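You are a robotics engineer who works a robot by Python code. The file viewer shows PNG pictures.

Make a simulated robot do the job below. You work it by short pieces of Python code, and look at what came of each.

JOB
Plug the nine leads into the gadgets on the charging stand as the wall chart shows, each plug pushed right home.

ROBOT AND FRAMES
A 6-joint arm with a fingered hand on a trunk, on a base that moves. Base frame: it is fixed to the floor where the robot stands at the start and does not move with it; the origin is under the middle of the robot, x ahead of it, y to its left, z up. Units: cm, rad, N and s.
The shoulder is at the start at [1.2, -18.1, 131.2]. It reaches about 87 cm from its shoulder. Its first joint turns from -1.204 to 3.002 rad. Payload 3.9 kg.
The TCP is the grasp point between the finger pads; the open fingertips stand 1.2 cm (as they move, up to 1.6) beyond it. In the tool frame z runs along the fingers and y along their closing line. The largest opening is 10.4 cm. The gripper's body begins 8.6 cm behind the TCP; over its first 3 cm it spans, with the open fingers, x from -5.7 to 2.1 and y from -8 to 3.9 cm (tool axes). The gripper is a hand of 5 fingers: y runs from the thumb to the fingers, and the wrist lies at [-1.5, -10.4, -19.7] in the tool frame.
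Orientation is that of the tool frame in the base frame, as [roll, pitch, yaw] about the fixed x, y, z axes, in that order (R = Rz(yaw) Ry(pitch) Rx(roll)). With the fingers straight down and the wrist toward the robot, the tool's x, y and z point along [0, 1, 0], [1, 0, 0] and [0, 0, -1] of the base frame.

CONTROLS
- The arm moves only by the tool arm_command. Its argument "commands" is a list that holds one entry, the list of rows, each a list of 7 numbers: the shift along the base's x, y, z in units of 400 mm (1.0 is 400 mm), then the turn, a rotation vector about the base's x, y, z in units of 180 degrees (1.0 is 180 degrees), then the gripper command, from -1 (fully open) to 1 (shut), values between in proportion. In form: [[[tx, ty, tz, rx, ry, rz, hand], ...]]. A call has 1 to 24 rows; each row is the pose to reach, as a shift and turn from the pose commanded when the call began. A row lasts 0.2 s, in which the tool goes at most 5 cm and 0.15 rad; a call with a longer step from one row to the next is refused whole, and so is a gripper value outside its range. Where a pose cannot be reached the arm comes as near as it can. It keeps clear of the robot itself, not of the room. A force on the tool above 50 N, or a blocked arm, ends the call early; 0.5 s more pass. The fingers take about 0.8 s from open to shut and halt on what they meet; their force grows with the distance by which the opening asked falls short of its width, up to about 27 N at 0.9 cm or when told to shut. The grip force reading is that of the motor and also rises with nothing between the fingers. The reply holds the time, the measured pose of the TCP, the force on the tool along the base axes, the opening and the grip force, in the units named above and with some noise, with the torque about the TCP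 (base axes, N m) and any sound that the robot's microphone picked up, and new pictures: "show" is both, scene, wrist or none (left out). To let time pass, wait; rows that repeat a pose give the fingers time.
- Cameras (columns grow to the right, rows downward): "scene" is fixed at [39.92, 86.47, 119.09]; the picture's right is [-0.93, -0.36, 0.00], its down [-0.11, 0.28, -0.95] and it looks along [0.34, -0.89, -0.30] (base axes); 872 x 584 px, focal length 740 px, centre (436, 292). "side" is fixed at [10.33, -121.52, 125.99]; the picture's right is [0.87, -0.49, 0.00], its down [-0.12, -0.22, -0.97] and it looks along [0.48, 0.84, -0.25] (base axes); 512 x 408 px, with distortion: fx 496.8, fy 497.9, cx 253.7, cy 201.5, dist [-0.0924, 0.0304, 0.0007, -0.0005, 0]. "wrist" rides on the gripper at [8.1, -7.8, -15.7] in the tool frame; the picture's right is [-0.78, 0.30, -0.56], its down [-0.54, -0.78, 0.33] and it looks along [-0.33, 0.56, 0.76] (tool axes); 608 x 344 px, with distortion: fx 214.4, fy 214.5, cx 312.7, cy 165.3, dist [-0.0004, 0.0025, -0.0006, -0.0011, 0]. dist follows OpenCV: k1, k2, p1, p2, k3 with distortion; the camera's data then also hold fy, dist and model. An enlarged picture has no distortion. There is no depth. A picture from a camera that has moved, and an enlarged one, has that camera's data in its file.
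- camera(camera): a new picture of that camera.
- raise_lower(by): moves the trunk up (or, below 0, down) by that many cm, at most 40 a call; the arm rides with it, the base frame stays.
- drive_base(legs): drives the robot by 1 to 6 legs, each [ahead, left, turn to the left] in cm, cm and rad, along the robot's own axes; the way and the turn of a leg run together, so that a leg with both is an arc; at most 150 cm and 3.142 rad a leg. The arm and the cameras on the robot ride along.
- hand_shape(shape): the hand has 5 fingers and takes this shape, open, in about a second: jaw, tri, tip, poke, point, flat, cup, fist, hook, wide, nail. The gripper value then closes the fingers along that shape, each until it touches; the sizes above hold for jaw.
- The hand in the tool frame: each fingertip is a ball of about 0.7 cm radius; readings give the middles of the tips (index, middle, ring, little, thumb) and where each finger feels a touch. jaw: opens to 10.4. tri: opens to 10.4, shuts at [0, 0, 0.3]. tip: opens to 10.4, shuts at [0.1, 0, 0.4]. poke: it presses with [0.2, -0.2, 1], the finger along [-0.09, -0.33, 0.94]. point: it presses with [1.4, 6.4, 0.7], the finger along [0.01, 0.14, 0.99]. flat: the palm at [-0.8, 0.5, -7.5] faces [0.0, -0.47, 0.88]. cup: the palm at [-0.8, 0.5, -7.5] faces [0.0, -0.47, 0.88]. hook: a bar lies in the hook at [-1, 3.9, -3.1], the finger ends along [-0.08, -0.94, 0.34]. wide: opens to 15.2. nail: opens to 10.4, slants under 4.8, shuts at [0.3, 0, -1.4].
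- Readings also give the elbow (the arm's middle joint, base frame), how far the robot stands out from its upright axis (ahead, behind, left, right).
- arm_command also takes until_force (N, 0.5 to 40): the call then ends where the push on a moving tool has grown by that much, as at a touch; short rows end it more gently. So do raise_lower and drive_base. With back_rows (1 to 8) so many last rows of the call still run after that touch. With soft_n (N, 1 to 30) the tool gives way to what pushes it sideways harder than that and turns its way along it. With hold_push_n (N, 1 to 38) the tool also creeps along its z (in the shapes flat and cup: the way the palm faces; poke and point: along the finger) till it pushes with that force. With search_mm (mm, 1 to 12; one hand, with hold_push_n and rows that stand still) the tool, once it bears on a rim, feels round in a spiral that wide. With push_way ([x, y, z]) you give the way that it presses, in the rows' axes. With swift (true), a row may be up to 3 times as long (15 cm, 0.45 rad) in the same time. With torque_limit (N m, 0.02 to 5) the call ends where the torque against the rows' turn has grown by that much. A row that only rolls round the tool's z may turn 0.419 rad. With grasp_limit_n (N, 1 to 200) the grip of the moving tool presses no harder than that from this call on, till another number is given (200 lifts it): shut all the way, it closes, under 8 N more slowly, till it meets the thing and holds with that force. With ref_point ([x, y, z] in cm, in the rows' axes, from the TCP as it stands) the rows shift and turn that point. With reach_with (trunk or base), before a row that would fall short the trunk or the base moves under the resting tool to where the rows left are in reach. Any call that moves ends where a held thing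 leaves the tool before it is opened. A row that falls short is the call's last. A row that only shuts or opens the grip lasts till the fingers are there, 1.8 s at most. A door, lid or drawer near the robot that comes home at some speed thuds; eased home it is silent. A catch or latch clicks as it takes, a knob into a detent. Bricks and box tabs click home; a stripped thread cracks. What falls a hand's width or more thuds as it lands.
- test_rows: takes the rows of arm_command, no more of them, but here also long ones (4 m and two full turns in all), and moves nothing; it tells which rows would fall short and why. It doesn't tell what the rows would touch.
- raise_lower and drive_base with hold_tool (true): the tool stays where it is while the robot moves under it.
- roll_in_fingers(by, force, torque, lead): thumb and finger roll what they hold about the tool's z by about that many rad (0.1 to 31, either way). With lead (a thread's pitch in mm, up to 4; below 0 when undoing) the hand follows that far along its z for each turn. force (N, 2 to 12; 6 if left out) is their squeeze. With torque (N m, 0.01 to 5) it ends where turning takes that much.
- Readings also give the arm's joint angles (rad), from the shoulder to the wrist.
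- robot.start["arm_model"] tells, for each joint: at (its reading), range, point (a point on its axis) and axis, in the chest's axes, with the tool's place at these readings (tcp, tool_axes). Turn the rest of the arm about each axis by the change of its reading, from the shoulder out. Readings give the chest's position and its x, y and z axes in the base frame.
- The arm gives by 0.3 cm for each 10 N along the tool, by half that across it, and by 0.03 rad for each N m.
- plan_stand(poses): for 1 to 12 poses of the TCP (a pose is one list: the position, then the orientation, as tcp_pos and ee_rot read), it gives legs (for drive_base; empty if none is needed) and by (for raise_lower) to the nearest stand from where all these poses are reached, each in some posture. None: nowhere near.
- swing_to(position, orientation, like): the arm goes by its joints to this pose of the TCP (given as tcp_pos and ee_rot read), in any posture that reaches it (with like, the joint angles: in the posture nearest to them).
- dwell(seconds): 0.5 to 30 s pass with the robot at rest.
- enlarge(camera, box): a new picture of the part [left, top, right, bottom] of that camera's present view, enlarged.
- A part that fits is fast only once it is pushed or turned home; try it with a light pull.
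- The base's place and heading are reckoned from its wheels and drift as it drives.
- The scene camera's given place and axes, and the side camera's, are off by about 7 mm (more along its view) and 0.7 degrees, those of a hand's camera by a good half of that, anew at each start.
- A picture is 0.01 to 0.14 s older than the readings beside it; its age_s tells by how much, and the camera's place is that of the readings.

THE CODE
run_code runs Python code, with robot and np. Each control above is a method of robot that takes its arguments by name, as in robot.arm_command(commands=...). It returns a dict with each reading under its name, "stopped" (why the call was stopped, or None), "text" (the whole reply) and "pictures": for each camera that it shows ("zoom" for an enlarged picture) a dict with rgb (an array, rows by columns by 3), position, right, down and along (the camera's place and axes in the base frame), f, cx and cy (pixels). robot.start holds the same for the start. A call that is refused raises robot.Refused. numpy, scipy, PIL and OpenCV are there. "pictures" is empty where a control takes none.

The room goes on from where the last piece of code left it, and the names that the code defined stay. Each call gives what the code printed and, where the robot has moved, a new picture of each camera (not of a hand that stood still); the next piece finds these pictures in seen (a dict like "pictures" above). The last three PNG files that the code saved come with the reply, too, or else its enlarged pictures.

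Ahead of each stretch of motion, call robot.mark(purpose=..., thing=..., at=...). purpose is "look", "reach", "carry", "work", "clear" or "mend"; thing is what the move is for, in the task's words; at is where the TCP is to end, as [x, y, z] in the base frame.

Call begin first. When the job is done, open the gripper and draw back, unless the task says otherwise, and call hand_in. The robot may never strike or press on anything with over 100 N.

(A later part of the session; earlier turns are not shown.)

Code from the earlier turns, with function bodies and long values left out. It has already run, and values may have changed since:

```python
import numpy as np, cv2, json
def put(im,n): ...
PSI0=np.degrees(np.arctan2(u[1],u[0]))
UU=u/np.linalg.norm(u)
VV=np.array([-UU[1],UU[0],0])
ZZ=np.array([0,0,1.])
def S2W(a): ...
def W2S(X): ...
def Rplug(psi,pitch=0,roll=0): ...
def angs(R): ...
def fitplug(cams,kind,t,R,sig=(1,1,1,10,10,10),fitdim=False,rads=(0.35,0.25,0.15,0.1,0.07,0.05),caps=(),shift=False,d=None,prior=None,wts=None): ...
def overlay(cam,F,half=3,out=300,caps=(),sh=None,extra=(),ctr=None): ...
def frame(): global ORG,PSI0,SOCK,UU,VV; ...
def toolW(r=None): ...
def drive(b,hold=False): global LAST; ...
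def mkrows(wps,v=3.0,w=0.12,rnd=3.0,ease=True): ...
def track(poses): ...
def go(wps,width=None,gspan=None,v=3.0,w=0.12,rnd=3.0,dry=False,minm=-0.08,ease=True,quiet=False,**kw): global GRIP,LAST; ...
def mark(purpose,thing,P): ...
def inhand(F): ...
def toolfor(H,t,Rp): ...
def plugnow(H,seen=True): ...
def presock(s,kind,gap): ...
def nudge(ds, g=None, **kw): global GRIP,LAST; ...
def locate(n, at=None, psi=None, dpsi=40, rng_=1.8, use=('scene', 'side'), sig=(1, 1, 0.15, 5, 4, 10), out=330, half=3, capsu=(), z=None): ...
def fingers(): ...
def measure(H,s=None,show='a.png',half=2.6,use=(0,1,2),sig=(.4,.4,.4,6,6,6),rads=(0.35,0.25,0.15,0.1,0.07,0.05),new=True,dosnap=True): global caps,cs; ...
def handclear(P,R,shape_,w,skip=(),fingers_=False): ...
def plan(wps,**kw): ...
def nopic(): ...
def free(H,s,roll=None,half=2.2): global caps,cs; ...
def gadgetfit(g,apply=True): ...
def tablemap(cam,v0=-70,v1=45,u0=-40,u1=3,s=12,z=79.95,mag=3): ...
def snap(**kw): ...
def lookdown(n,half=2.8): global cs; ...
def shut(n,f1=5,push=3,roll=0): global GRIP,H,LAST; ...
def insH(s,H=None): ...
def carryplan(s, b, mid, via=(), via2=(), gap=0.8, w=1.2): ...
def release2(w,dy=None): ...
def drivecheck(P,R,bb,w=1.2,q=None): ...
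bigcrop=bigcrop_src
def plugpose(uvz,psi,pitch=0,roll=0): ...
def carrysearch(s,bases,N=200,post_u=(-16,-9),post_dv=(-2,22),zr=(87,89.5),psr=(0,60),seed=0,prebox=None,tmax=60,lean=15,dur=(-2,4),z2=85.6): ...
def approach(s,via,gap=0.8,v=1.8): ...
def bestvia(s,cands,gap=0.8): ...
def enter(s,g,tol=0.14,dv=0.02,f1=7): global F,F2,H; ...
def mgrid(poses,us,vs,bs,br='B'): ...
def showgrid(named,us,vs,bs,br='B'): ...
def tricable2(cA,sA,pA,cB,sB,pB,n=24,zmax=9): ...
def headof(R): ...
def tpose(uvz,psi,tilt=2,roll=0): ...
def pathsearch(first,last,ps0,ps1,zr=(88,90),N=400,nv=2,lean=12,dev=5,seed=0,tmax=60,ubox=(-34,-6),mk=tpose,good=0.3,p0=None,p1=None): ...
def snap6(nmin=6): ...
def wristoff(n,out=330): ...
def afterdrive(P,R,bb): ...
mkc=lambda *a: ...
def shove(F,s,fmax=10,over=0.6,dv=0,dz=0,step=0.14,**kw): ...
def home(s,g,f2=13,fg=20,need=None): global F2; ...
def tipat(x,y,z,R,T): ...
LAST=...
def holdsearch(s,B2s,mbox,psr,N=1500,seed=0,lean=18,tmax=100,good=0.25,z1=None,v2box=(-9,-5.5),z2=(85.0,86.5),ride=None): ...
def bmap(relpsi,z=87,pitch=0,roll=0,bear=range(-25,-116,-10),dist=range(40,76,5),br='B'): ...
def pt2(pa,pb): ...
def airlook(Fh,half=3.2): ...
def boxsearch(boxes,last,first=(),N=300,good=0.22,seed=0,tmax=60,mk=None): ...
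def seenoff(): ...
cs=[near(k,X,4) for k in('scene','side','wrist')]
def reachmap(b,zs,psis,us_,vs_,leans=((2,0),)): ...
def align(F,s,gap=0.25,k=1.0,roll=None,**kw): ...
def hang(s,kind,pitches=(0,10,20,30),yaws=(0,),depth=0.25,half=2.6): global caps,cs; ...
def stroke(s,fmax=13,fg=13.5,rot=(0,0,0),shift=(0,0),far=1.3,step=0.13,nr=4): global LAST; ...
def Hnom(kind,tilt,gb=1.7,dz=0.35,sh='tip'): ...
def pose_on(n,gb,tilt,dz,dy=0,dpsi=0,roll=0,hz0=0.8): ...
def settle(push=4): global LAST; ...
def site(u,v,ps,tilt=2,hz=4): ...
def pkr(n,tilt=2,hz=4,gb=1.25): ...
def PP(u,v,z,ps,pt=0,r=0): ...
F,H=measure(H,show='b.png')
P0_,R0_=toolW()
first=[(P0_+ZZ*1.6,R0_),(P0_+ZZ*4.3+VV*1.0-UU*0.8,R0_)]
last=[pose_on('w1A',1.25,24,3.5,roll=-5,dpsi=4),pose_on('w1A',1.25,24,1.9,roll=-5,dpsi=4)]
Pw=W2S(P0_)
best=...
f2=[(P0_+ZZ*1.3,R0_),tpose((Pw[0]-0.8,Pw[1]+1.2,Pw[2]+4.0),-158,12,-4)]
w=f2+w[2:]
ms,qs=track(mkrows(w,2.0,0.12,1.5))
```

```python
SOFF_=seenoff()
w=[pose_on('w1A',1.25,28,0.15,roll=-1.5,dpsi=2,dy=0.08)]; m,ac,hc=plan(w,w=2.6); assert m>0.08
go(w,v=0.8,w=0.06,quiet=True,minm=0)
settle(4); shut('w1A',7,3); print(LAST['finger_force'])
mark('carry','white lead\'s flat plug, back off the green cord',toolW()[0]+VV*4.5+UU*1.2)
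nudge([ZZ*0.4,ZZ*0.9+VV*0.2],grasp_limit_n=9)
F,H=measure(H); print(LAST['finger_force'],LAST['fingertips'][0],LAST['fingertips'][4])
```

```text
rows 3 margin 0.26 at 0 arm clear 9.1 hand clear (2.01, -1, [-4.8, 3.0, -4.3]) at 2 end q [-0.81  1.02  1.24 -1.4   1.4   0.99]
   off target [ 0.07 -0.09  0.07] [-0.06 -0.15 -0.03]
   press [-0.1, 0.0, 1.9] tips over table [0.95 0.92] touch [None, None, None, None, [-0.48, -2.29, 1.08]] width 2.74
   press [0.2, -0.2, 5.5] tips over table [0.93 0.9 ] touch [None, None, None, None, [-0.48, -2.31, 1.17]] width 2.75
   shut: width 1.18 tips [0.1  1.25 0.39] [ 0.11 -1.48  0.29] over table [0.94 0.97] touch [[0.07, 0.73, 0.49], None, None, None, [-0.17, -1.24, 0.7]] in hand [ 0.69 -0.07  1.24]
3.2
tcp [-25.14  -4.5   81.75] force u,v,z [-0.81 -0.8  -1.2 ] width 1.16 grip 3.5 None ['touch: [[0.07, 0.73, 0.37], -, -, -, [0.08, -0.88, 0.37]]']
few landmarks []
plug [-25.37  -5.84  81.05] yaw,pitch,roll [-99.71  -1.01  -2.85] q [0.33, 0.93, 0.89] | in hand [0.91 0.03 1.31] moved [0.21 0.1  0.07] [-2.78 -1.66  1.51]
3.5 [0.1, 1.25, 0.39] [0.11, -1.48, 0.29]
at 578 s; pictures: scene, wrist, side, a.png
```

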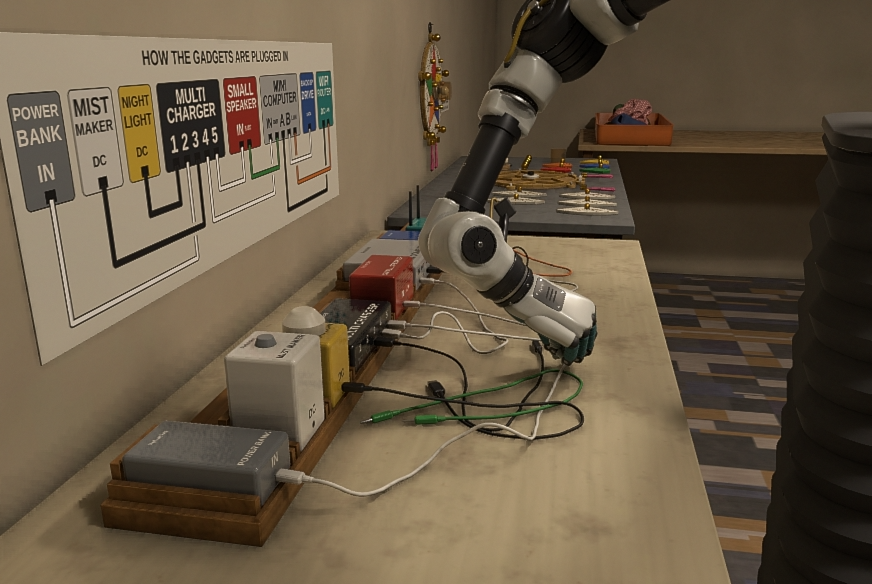

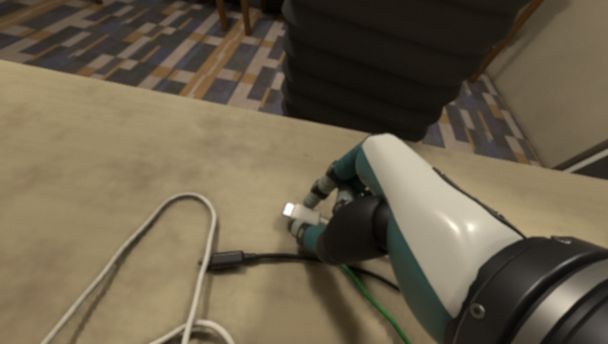

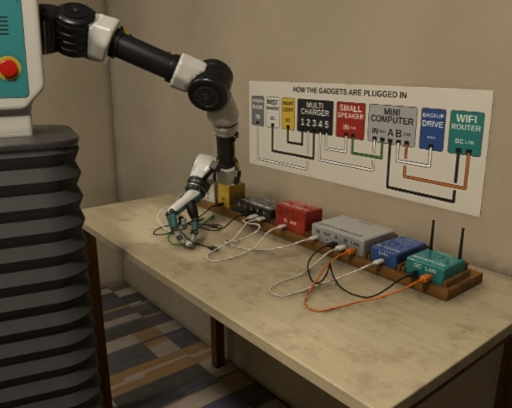

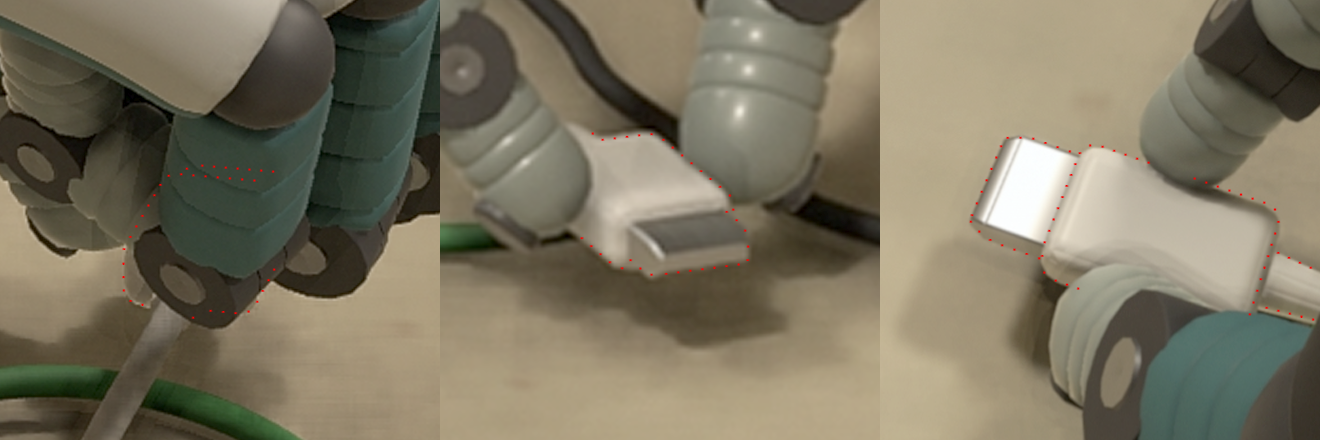

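```python
d=UU*0.9+VV*4.4
nudge([d*0.15,d*0.4,d*0.65,d*0.88-ZZ*0.15,d-ZZ*0.5,d-ZZ*0.62])
mark('clear','white lead\'s flat plug',toolW()[0]+ZZ*4)
release2(2.2); snap()
ims=locate('w1A',at=(-24.2,0),psi=-100,dpsi=25,rng_=1.5,use=('side','wrist'),capsu=fingers(),half=4,out=400)
ims+=locate('g2',dpsi=20,rng_=1.5,half=4,out=400); put(np.hstack(ims),'a.png')
put(np.vstack([tablemap('scene',-20,30,-34,1,16),tablemap('side',-20,30,-34,1,16)]),'b.png')
```

```text
tcp [-24.22   0.07  81.07] force u,v,z [-0.13 -0.19  0.3 ] width 1.16 grip 4.1 None ['touch: [[0.07, 0.69, 0.47], -, -, -, [0.11, -0.9, 0.39]]']
tcp [-24.2    0.04  81.07] force u,v,z [-1.05  0.44 -0.3 ] width 2.09 grip 0.0 None []
tips [0.01, 1.81, 0.39] [-0.03, -1.9, 0.3]
few landmarks []
w1A [-24.75  -1.48  80.12] [-106.47   -5.17   -2.65] [0.51, 0.72] 12.5
g2 [-8.22 14.53 80.11] [ 4.74 -1.37  6.92] [0.97, 0.64] 16.7
at 582 s; pictures: scene, wrist, side, a.png, b.png
```

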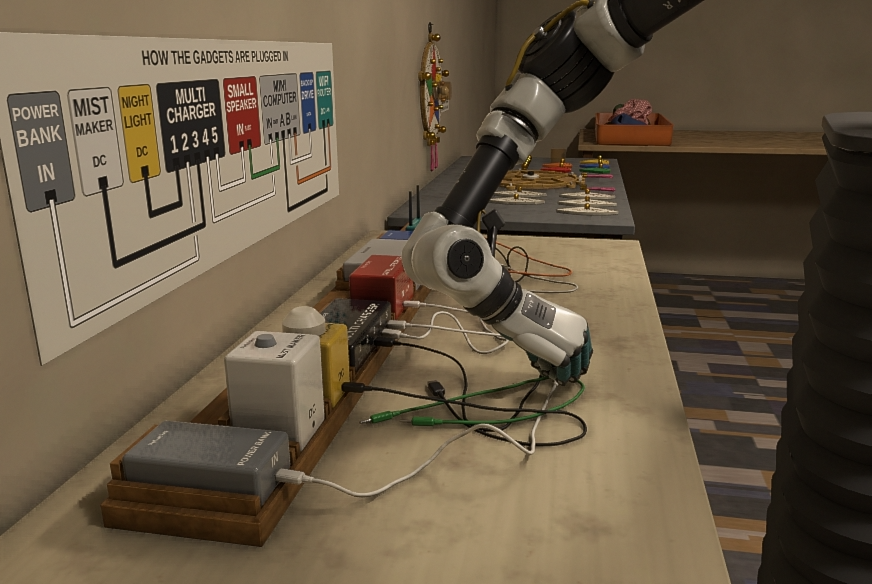

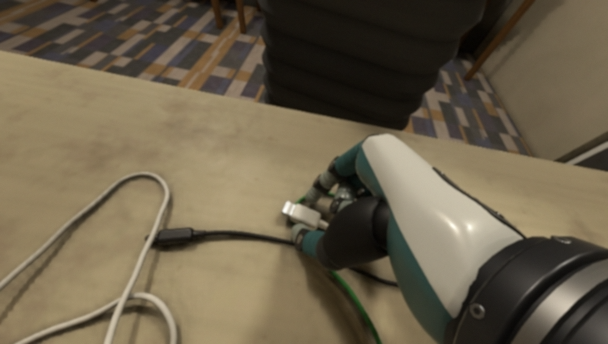

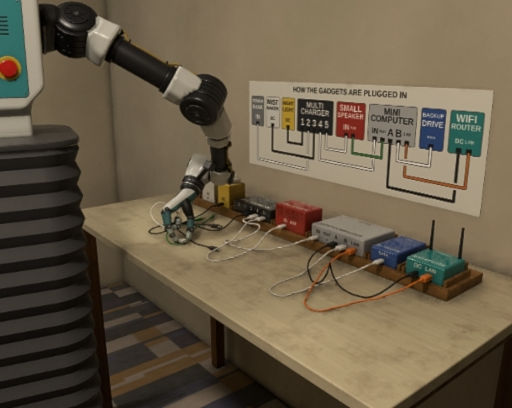

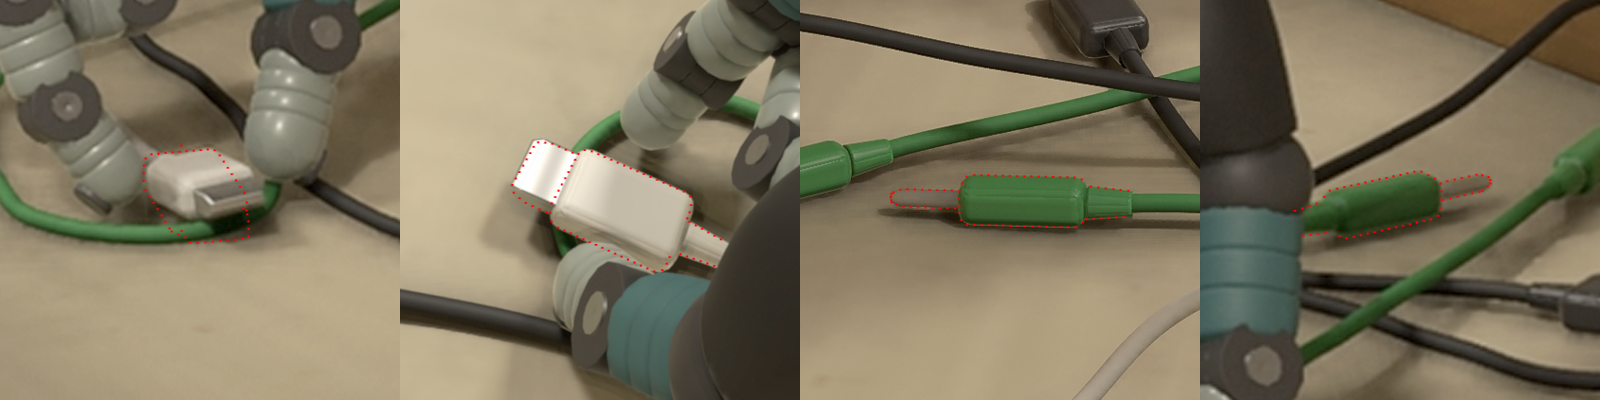

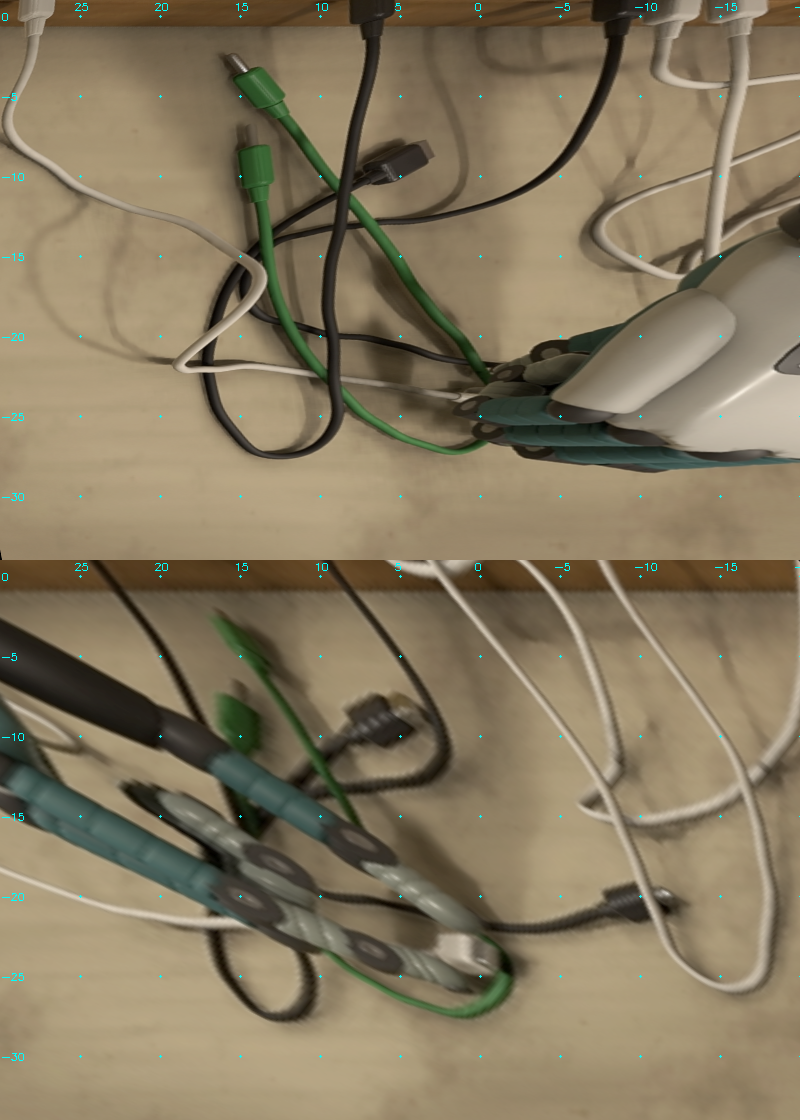

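```python
P0_,R0_=toolW(); Pw=W2S(P0_)
first=[(P0_+ZZ*2.2,R0_)]
Pg,Rg_=pose_on('g2',1.7,4,1.2,roll=-1)
last=[(Pg-VV*7.0+ZZ*2.3-UU*0.8,Rg_),(Pg-VV*4.3+ZZ*0.1,Rg_),(Pg,Rg_)]
w=pathsearch(first,last,-99,5,zr=(84.3,85.5),N=400,nv=1,lean=25,dev=5,tmax=40,good=0.15)
m,ac,hc=plan(w,w=1.8); ms,qs=track(mkrows(w,2.0,0.12,1.2)); print(ms.round(2)); nopic()
```

```text
margin 0.18 [([-17.4, 3.8, 84.3], -47.0, 0.0, 0.0)]
   rows 23 margin 0.18 at 22 arm clear 7.3 hand clear (2.93, -1, [-4.8, 3.0, -4.3]) at 0 end q [-0.12  0.9   1.28 -2.59  1.82 -0.51]
[0.49 0.43 0.44 0.45 0.45 0.44 0.44 0.42 0.4  0.38 0.41 0.48 0.46 0.41 0.38 0.36 0.35 0.35 0.3  0.26 0.22 0.19 0.18]
at 582 s; pictures: z.png
```

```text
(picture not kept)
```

```python
mark('reach','green lead\'s plug for the computer\'s OUT',pose_on('g2',1.7,4,0)[0])
go(w,v=2.0,rnd=1.2,quiet=True); assert not LAST['stopped']
snap(); ims=locate('g2',dpsi=15,rng_=1.2,use=('scene','side','wrist'),capsu=fingers()); lookdown('g2')
X=S2W([-10,13,81.5]); put(np.hstack([bigcrop(k,X,8,700)[2] for k in('scene','side')]),'b.png')
```

```text
off target [-0.06  0.13 -0.02] [-0.23  0.28  0.03]
landmarks 4 err mrad [0.15 0.3 ] base [-66.23   7.71] 77.0 n [ 0.06  0.08 -0.16] [ 0.01 -0.01 -0.03]
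g2 [-8.23 14.55 80.14] [ 3.9  -1.48 -6.43] [0.74, 0.7, 0.78] 16.9
landmarks 4 err mrad [0.12 0.28] base [-66.23   7.72] 77.0 n [ 0.05  0.07 -0.14] [ 0.02 -0.   -0.03]
   tips along, across, over table [-1.65 -1.45  1.95 -1.76  2.26  1.96]
at 587 s; pictures: scene, wrist, side, a.png, b.png
```

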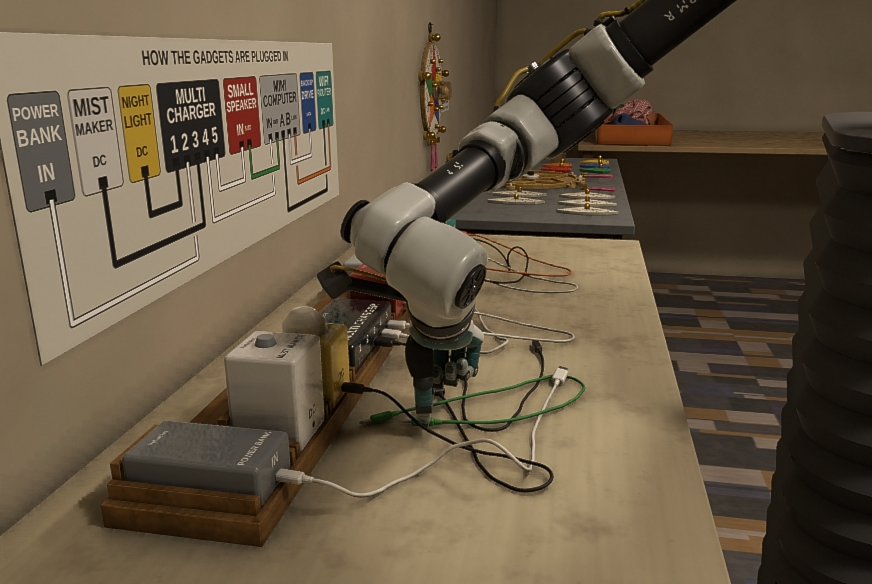

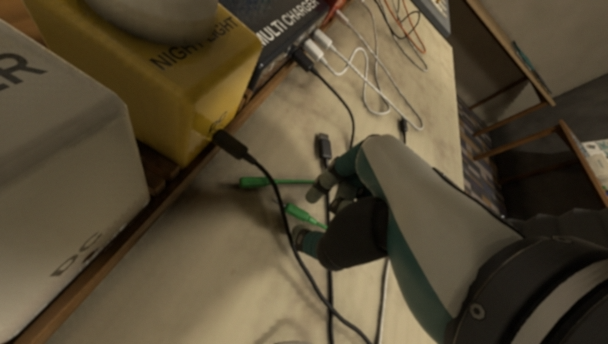

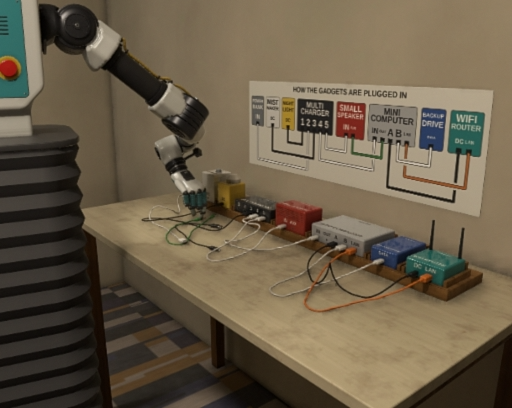

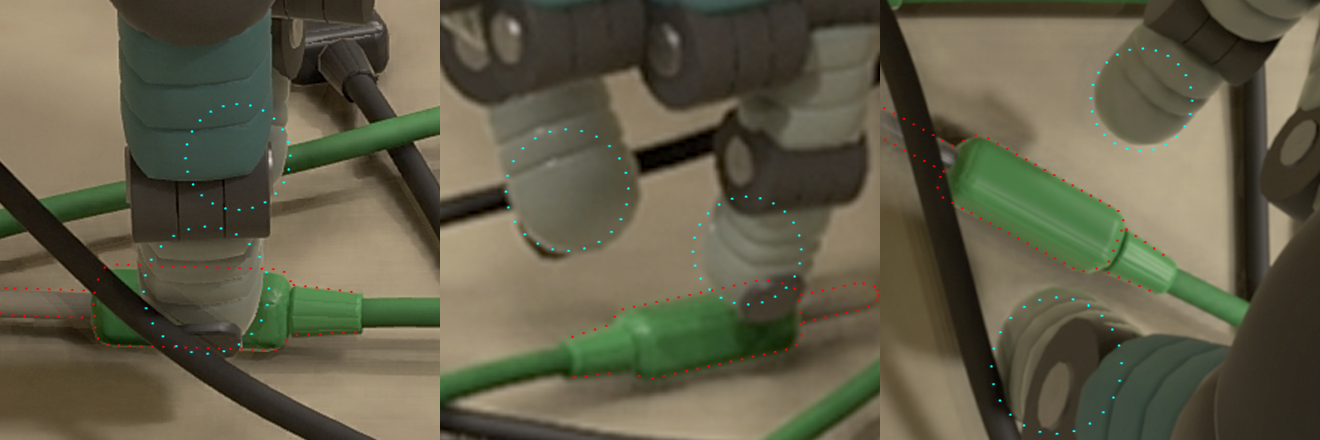

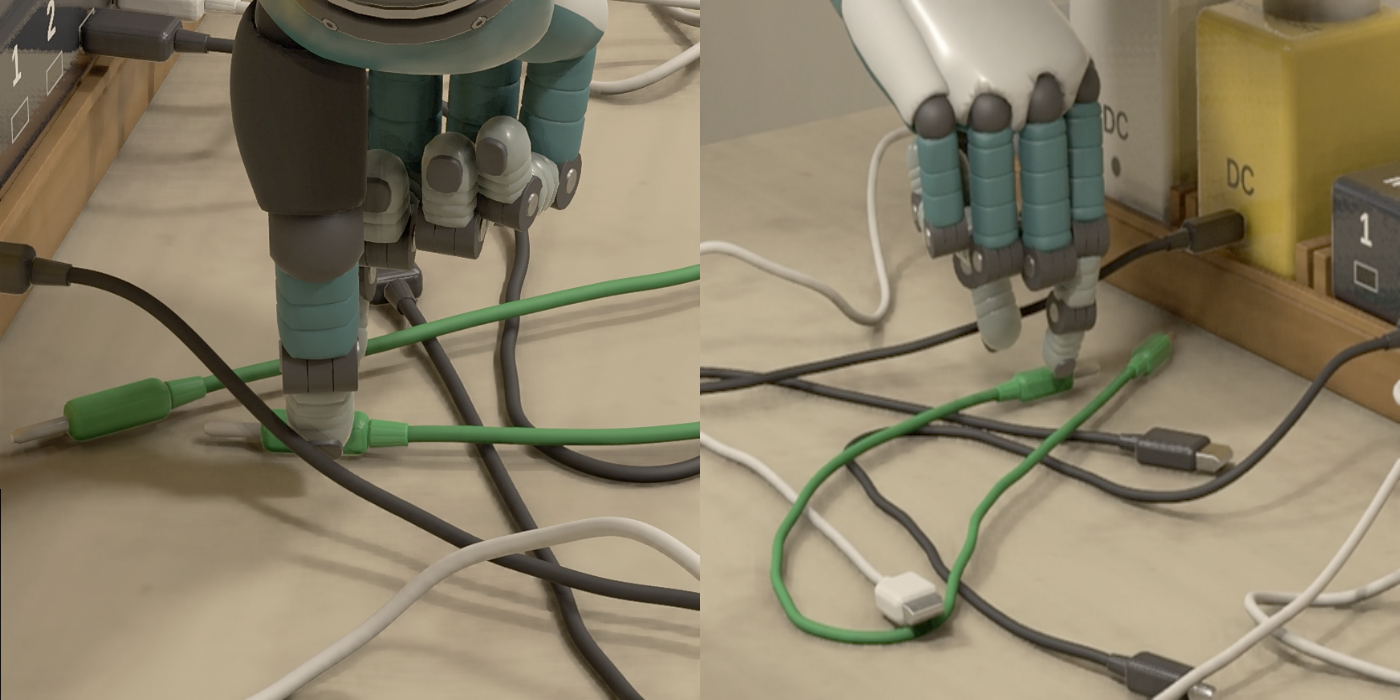

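```python
SOFF_=seenoff()
go([pose_on('g2',1.7,4,0.12,roll=-1,dy=0.0)],v=0.6,w=0.06,quiet=True,minm=0)
settle(4); shut('g2',8,3); print(LAST['finger_force'])
mark('carry','green lead\'s plug to the computer\'s OUT',toolfor(H,presock('OUT','J',0.8),Rplug(PSI0))[0])
nudge([ZZ*0.4,ZZ*1.0-VV*0.6,ZZ*1.6-VV*1.8,ZZ*2.2-VV*3.2,ZZ*2.8-VV*4.5],grasp_limit_n=11)
F,H=measure(H); print(LAST['finger_force'],LAST['fingertips'][0],LAST['fingertips'][4])
```

```text
off target [ 0.01 -0.11  0.1 ] [-0.15 -0.23 -0.16]
   press [-0.4, -0.3, 4.9] tips over table [0.9  0.93] touch [None, None, None, None, [0.09, -2.12, 1.2]] width 2.18
   shut: width 0.01 tips [0.04 0.67 0.5 ] [-0.1  -1.19  0.43] over table [0.9  0.94] touch [[0.17, 0.37, 0.54], None, None, None, [0.06, -0.82, 0.52]] in hand [ 1.53 -0.22  1.03]
7.7
tcp [-9.95  9.68 83.66] force u,v,z [ 0.28  0.57 -1.1 ] width 0.01 grip 11.5 None ['touch: [[0.07, 0.3, 0.54], -, -, -, [-0.04, -0.49, 0.39]]']
landmarks 4 err mrad [0.11 0.15] base [-66.22   7.72] 77.0 n [-0.02 -0.06 -0.05] [ 0.03 -0.02  0.06]
plug [-8.34 10.   82.76] yaw,pitch,roll [10.08 -3.99 -4.65] q [0.58, 0.36, 0.9] | in hand [ 1.49 -0.25  0.97] moved [-0.04 -0.03 -0.05] [1.62 1.98 6.28]
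11.5 [0.04, 0.67, 0.5] [-0.17, -1.11, 0.31]
at 592 s; pictures: scene, wrist, side, a.png
```

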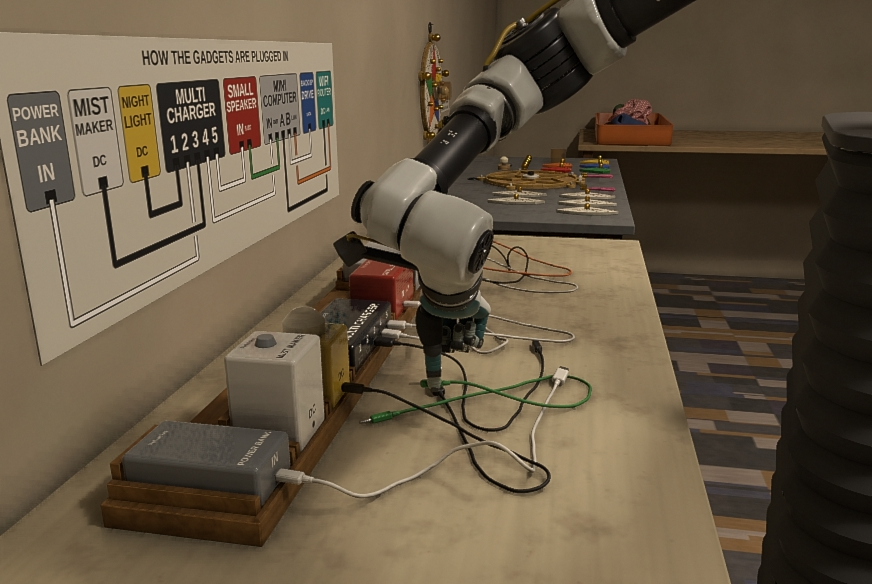

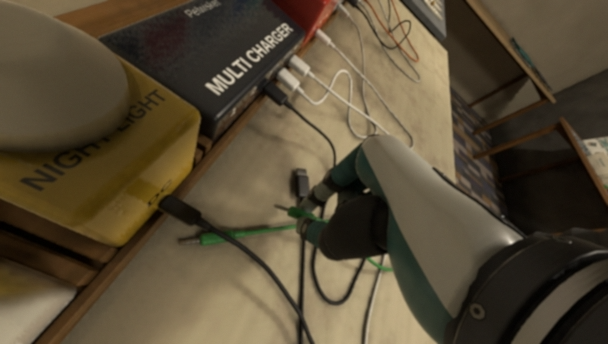

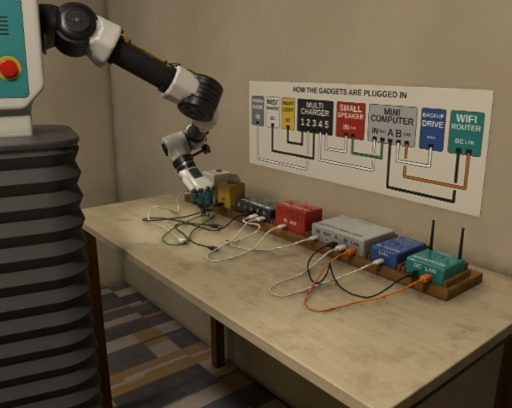

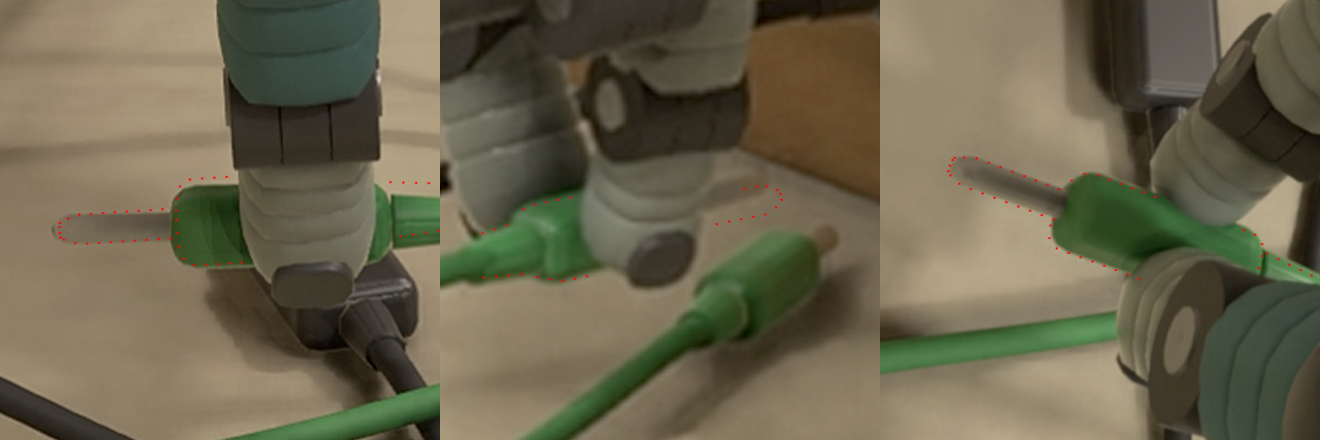

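```python
F0=plugnow(H); best=None
for p in(0,4,8):
    R=F0['R']@Rplug(0,p); Fq=fitplug(cs,'J',F0['t'],R,sig=np.array((.4,.4,.4,6,6,8)),caps=fingers(),shift=0.015,rads=(0.25,0.15,0.1,0.07,0.05))
    if best is None or sum(Fq['q'])>sum(best['q']): best=Fq
F=best; H=inhand(F); print(angs(F['R'])-[PSI0,0,0],F['q'],H['t'],angs(np.diag([1,-1,-1.])@H['R']))
Gs=showgrid({'OUT':insH('OUT')},(-64,-67),range(-38,-14,2),(66,72,77))
bases=[k for k,m in Gs['OUT'].items() if m>0.25]; print(len(bases))
res=carrysearch('OUT',bases,N=3000,post_u=(-27,-20),post_dv=(-3,3),zr=(90,93),psr=(-70,-15),prebox=(-30,-18,0,14),tmax=80,lean=15,z2=86.5)
put(np.hstack([overlay(c,F,2.6,440,caps=fingers()) for c in cs]),'a.png')
```

```text
[10.14 -3.89 -4.11] [0.55, 0.4, 0.89] [ 1.48 -0.25  0.97] [ 6.38 -8.09 -2.65]
v         -38   -36   -34   -32   -30   -28   -26   -24   -22   -20   -18   -16
-64  66 OUT       .  0.05  0.10  0.14  0.19  0.25  0.31  0.39  0.45  0.42  0.16     .
-64  72 OUT    0.13  0.17  0.22  0.29  0.36  0.43  0.41  0.11     .     .     .     .
-64  77 OUT    0.24  0.30  0.37  0.44  0.31     .     .     .     .     .     .     .
-67  66 OUT       .     .  0.05  0.11  0.18  0.24  0.31  0.37  0.45  0.51  0.44  0.27
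-67  72 OUT    0.13  0.20  0.24  0.29  0.35  0.43  0.49  0.40  0.16     .     .     .
-67  77 OUT    0.25  0.30  0.37  0.44  0.47  0.28     .     .     .     .     .     .
29
0.31 (np.float64(-67.0), np.float64(-28.0), np.float64(72.0)) mid [-22.1 -28.8  91.3] -21 via [-13.8  10.4  90.1] [-5.  9.  3.] pre [-21.5  10.9  91.3] -16
0.28 (np.float64(-64.0), np.float64(-28.0), np.float64(72.0)) mid [-23.9 -28.9  90.6] -52 via [-17.1  10.2  89.4] [ 2. -2. -1.] pre [-26.2  10.4  90.6] -47
0.29 (np.float64(-64.0), np.float64(-32.0), np.float64(77.0)) mid [-24.5 -31.4  90.9] -16 via [-11.    9.6  89.7] [ 6.  6. -4.] pre [-26.8   8.4  90.9] -16
0.27 (np.float64(-64.0), np.float64(-34.0), np.float64(77.0)) mid [-21.9 -30.6  90.1] -51 via [-9.2 10.1 88.9] [-7. -4.  1.] pre [-24.1  11.2  90.1] -51
0.27 (np.float64(-67.0), np.float64(-34.0), np.float64(77.0)) mid [-25.9 -31.5  90.1] -28 via [-13.1  10.1  88.9] [ 0.  8. -0.] pre [-25.2  10.3  90.1] -28
0.26 (np.float64(-64.0), np.float64(-32.0), np.float64(77.0)) mid [-26.5 -28.8  90.6] -51 via [-18.5  10.5  89.4] [-11.  -9.  -0.] pre [-28.7  11.   90.6] -51
835 tried
at 592 s; pictures: a.png
```

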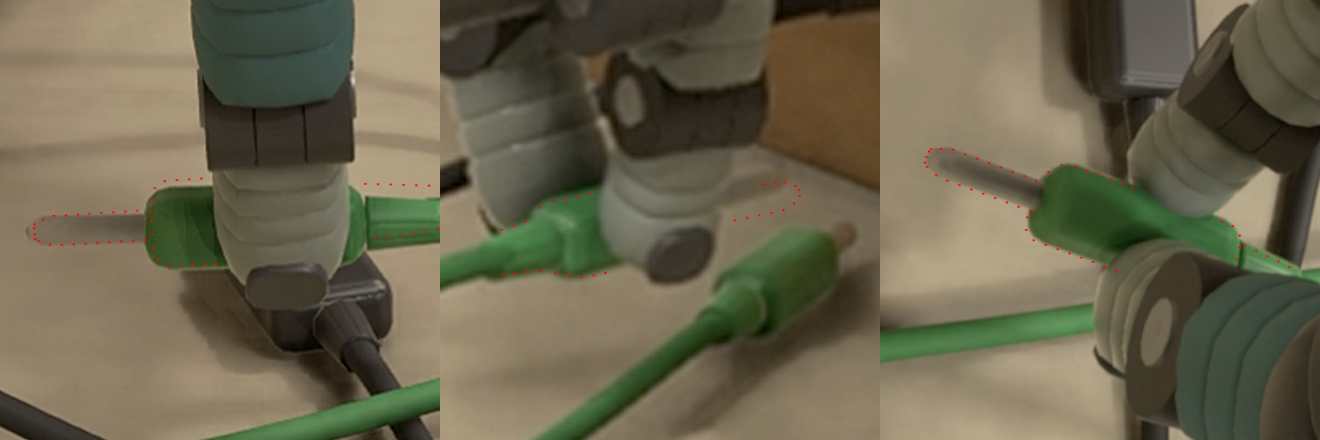

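```python
b=(-64.5,-28.5,72); mid=((-24.0,-30.0,90.6),-48); via=[((-13.5,9.3,88.0),-4,-2,-1)]
w1,w2,bb=carryplan('OUT',b,mid,via,[((-9,-31.5,86.5),-10)],w=0.5); drivecheck(*w1[-1],bb,0.5)
ms,qs=track(mkrows(w1,2.0,0.11,3.0)); assert ms.min()>0.1
go(w1,v=2.0,w=0.11,quiet=True); assert not LAST['stopped']
drive(bb); print(LAST['gripper_width'],LAST['finger_force'])
F,H=measure(H,show='b.png')
put(np.vstack([tablemap('scene',-40,30,-34,1,14),tablemap('side',-40,30,-34,1,14)]),'a.png')
```

```text
before the drive the plug is at [-25.75   9.79  90.6 ]
   rows 12 margin 0.28 at 0 arm clear 10.8 hand clear (5.88, -1, [0.1, 2.3, -2.1]) at 0 end q [-0.66  1.32  1.84 -1.6   1.47  0.86]
whole margin 0.28 at 0 of 24 end 0.38 [-0.24  1.09  1.17 -2.34  1.62 -0.47]
   drive clear (9.0, -1, [-27.0, 10.8, 91.3]) | mid [-26.1, -9.0, 91.3] end [-25.2, -28.9, 91.3]
   off target [ 0.15 -0.08 -0.14] [-0.05  0.29  0.44]
{'clock': 598.3, 'stopped': None, 'tcp_pos': [59.58, -28.53, 91.54], 'ft_force': [0.1, 0.6, -0.9], 'moment': [0.0, 0.0, -0.03], 'gripper_width': 0.01, 'finger_force': 10.7, 'joint angles': [-0.675, 1.339, 0.0, 1.845, -1.592, 1.457, 0.855]} tips [0.04, 0.67, 0.5] [-0.11, -1.11, 0.32]
    ['touch: [[0.11, 0.3, 0.46], -, -, -, [-0.17, -0.57, 0.43]]']
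base [-64.52 -28.93] 72.2
0.01 10.7
few landmarks []
plug [-23.58 -29.62  90.56] yaw,pitch,roll [-46.44   3.16   2.19] q [0.74, 0.52, 0.95] | in hand [ 1.49 -0.27  0.83] moved [ 0.01 -0.02 -0.14] [ 2.5  -3.4   0.89]
at 598 s; pictures: scene, wrist, side, b.png, a.png
```

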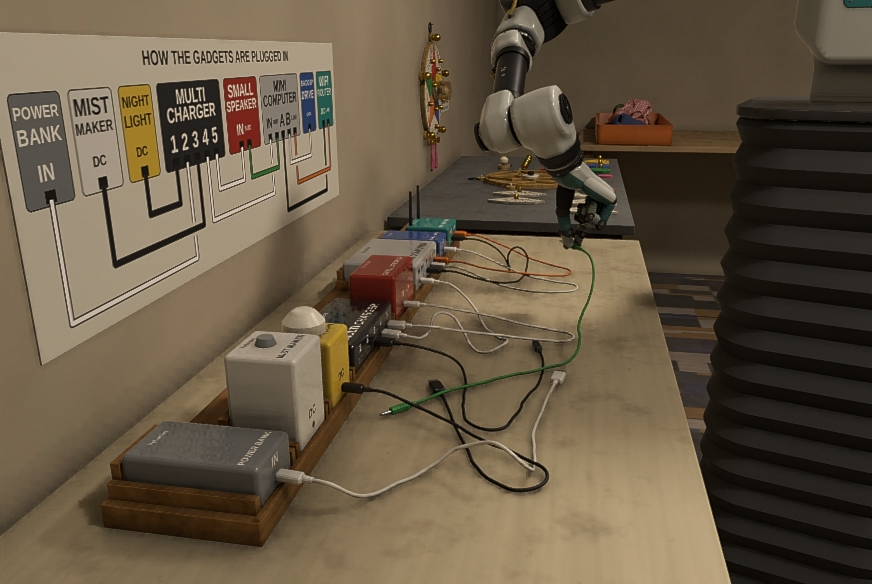

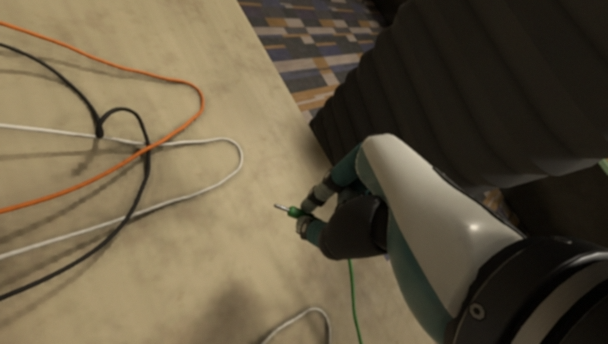

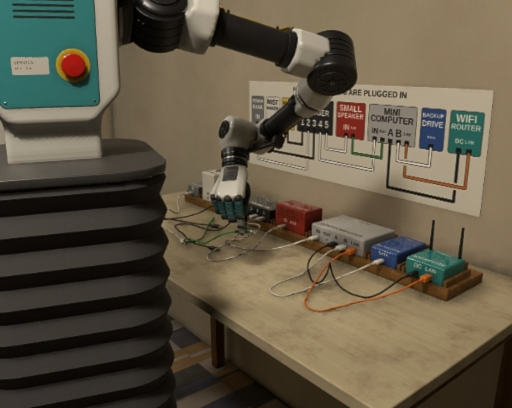

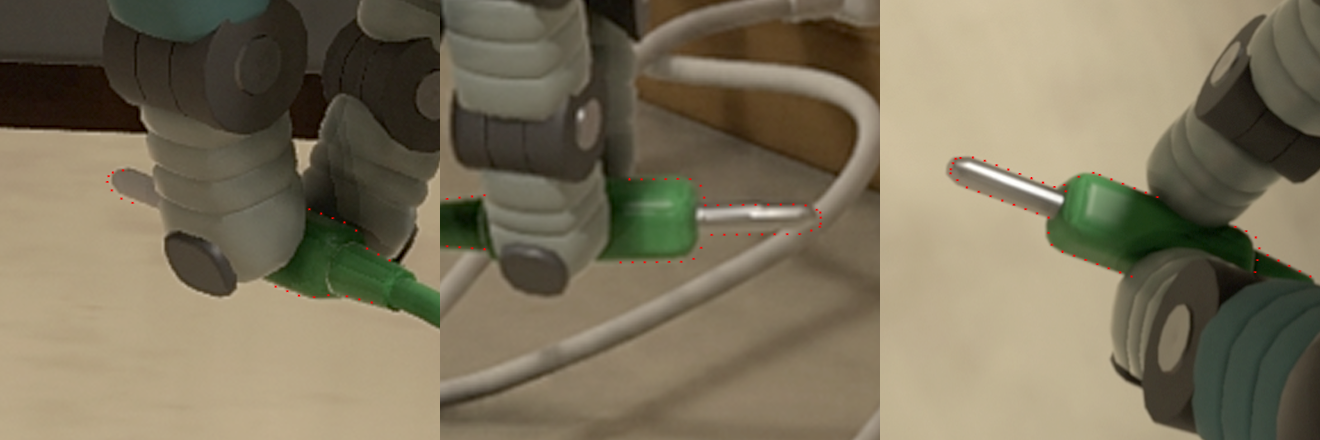

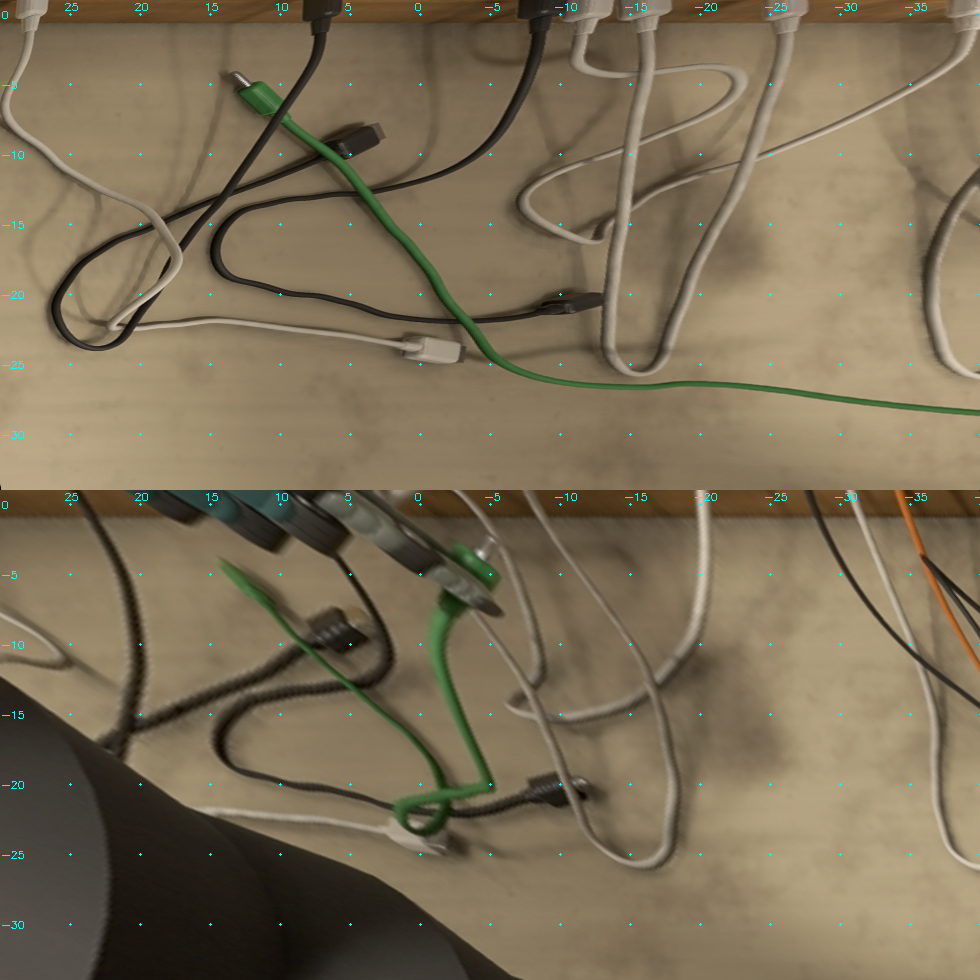

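```python
gadgetfit('pc'); ROLL=0
print(handclear(*toolfor(H,SOCK['OUT']+UU*0.1,Rplug(PSI0)),'tip',0.3,fingers_=True))
via=bestvia('OUT',[[((-15,-31.5,89),-25),((-6.5,-31.1,85.6),-5)],[((-15,-31.5,88.5),-20),((-6.5,-31.1,85.4),-3)]],gap=1.1)
approach('OUT',via,gap=1.1,v=2.0)
F,H=free(H,'OUT'); print(LAST['finger_force'])
```

```text
pc shift [0.08 0.04] deg -0.16 seen [8, 11] res 2.2
(0.34, 7, [0.0, -1.8, -1.6])
0.29 [((-15, -31.5, 89), -25), ((-6.5, -31.1, 85.6), -5)]
0.3 [((-15, -31.5, 88.5), -20), ((-6.5, -31.1, 85.4), -3)]
   rows 13 margin 0.3 at 8 arm clear 11.2 hand clear (1.26, 17, [0.0, -1.4, -0.7]) at 12 end q [-0.27  1.08  1.23 -2.3   1.69 -0.43]
   off target [-0.01 -0.03  0.15] [ 0.12 -0.09 -0.37]
landmarks 7 err mrad [0.08 0.26] base [-64.71 -28.92] 72.2 n [ 0.01 -0.01 -0.02] [0.04 0.02 0.02]
TIP u,v,z [-1.2   0.14  0.08] yaw,pitch,roll [-0.17  1.05  0.69] q [0.95, 0.77, 0.98] | in hand [ 1.55 -0.27  0.86] [ 7.39 -3.81  0.55]
11.1
at 602 s; pictures: scene, wrist, side, a.png
```

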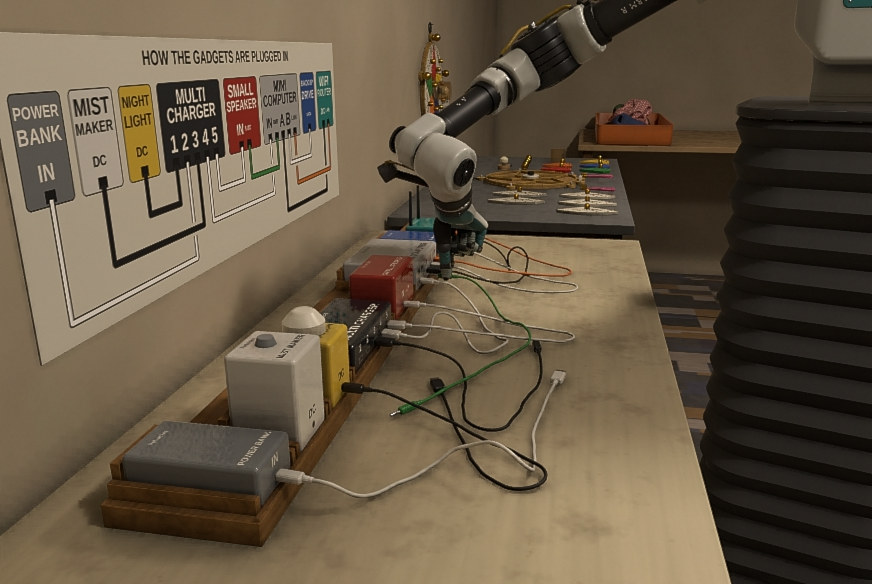

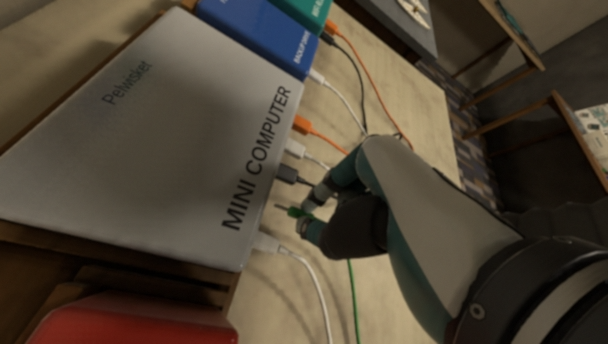

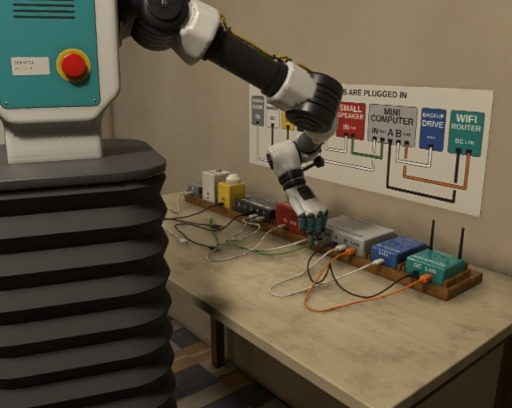

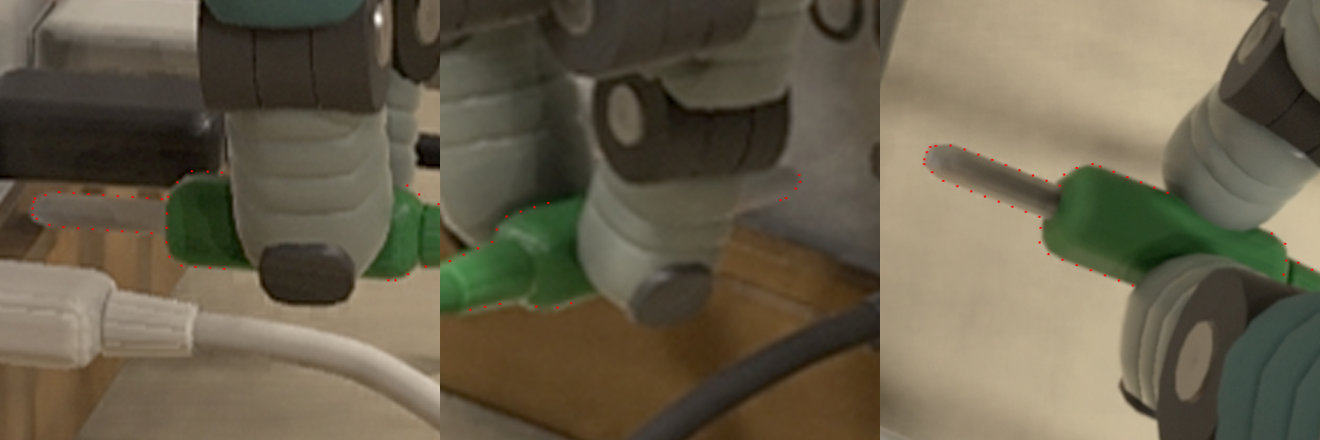

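```python
mark('work','green lead\'s plug into the computer\'s OUT',toolfor(H,SOCK['OUT'],Rplug(PSI0))[0])
align(F,'OUT',0.28,k=0.9); F,H=free(H,'OUT')
X=SOCK['OUT']; put(np.hstack([overlay(c,F,1.0,440,ctr=X-UU*0.3,extra=[X[None]]) for c in cs]),'b.png')
```

```text
off target [ 0.09 -0.   -0.1 ] [-0.11  0.09  0.29]
landmarks 8 err mrad [0.14 0.33] base [-64.7 -29. ] 72.3 n [ 0.   -0.04  0.01] [ 0.06  0.03 -0.01]
TIP u,v,z [-0.26 -0.1  -0.04] yaw,pitch,roll [0.52 0.41 1.4 ] q [0.88, 0.57, 0.99] | in hand [ 1.53 -0.26  0.85] [ 7.62 -3.33  1.39]
at 603 s; pictures: scene, wrist, side, a.png, b.png
```

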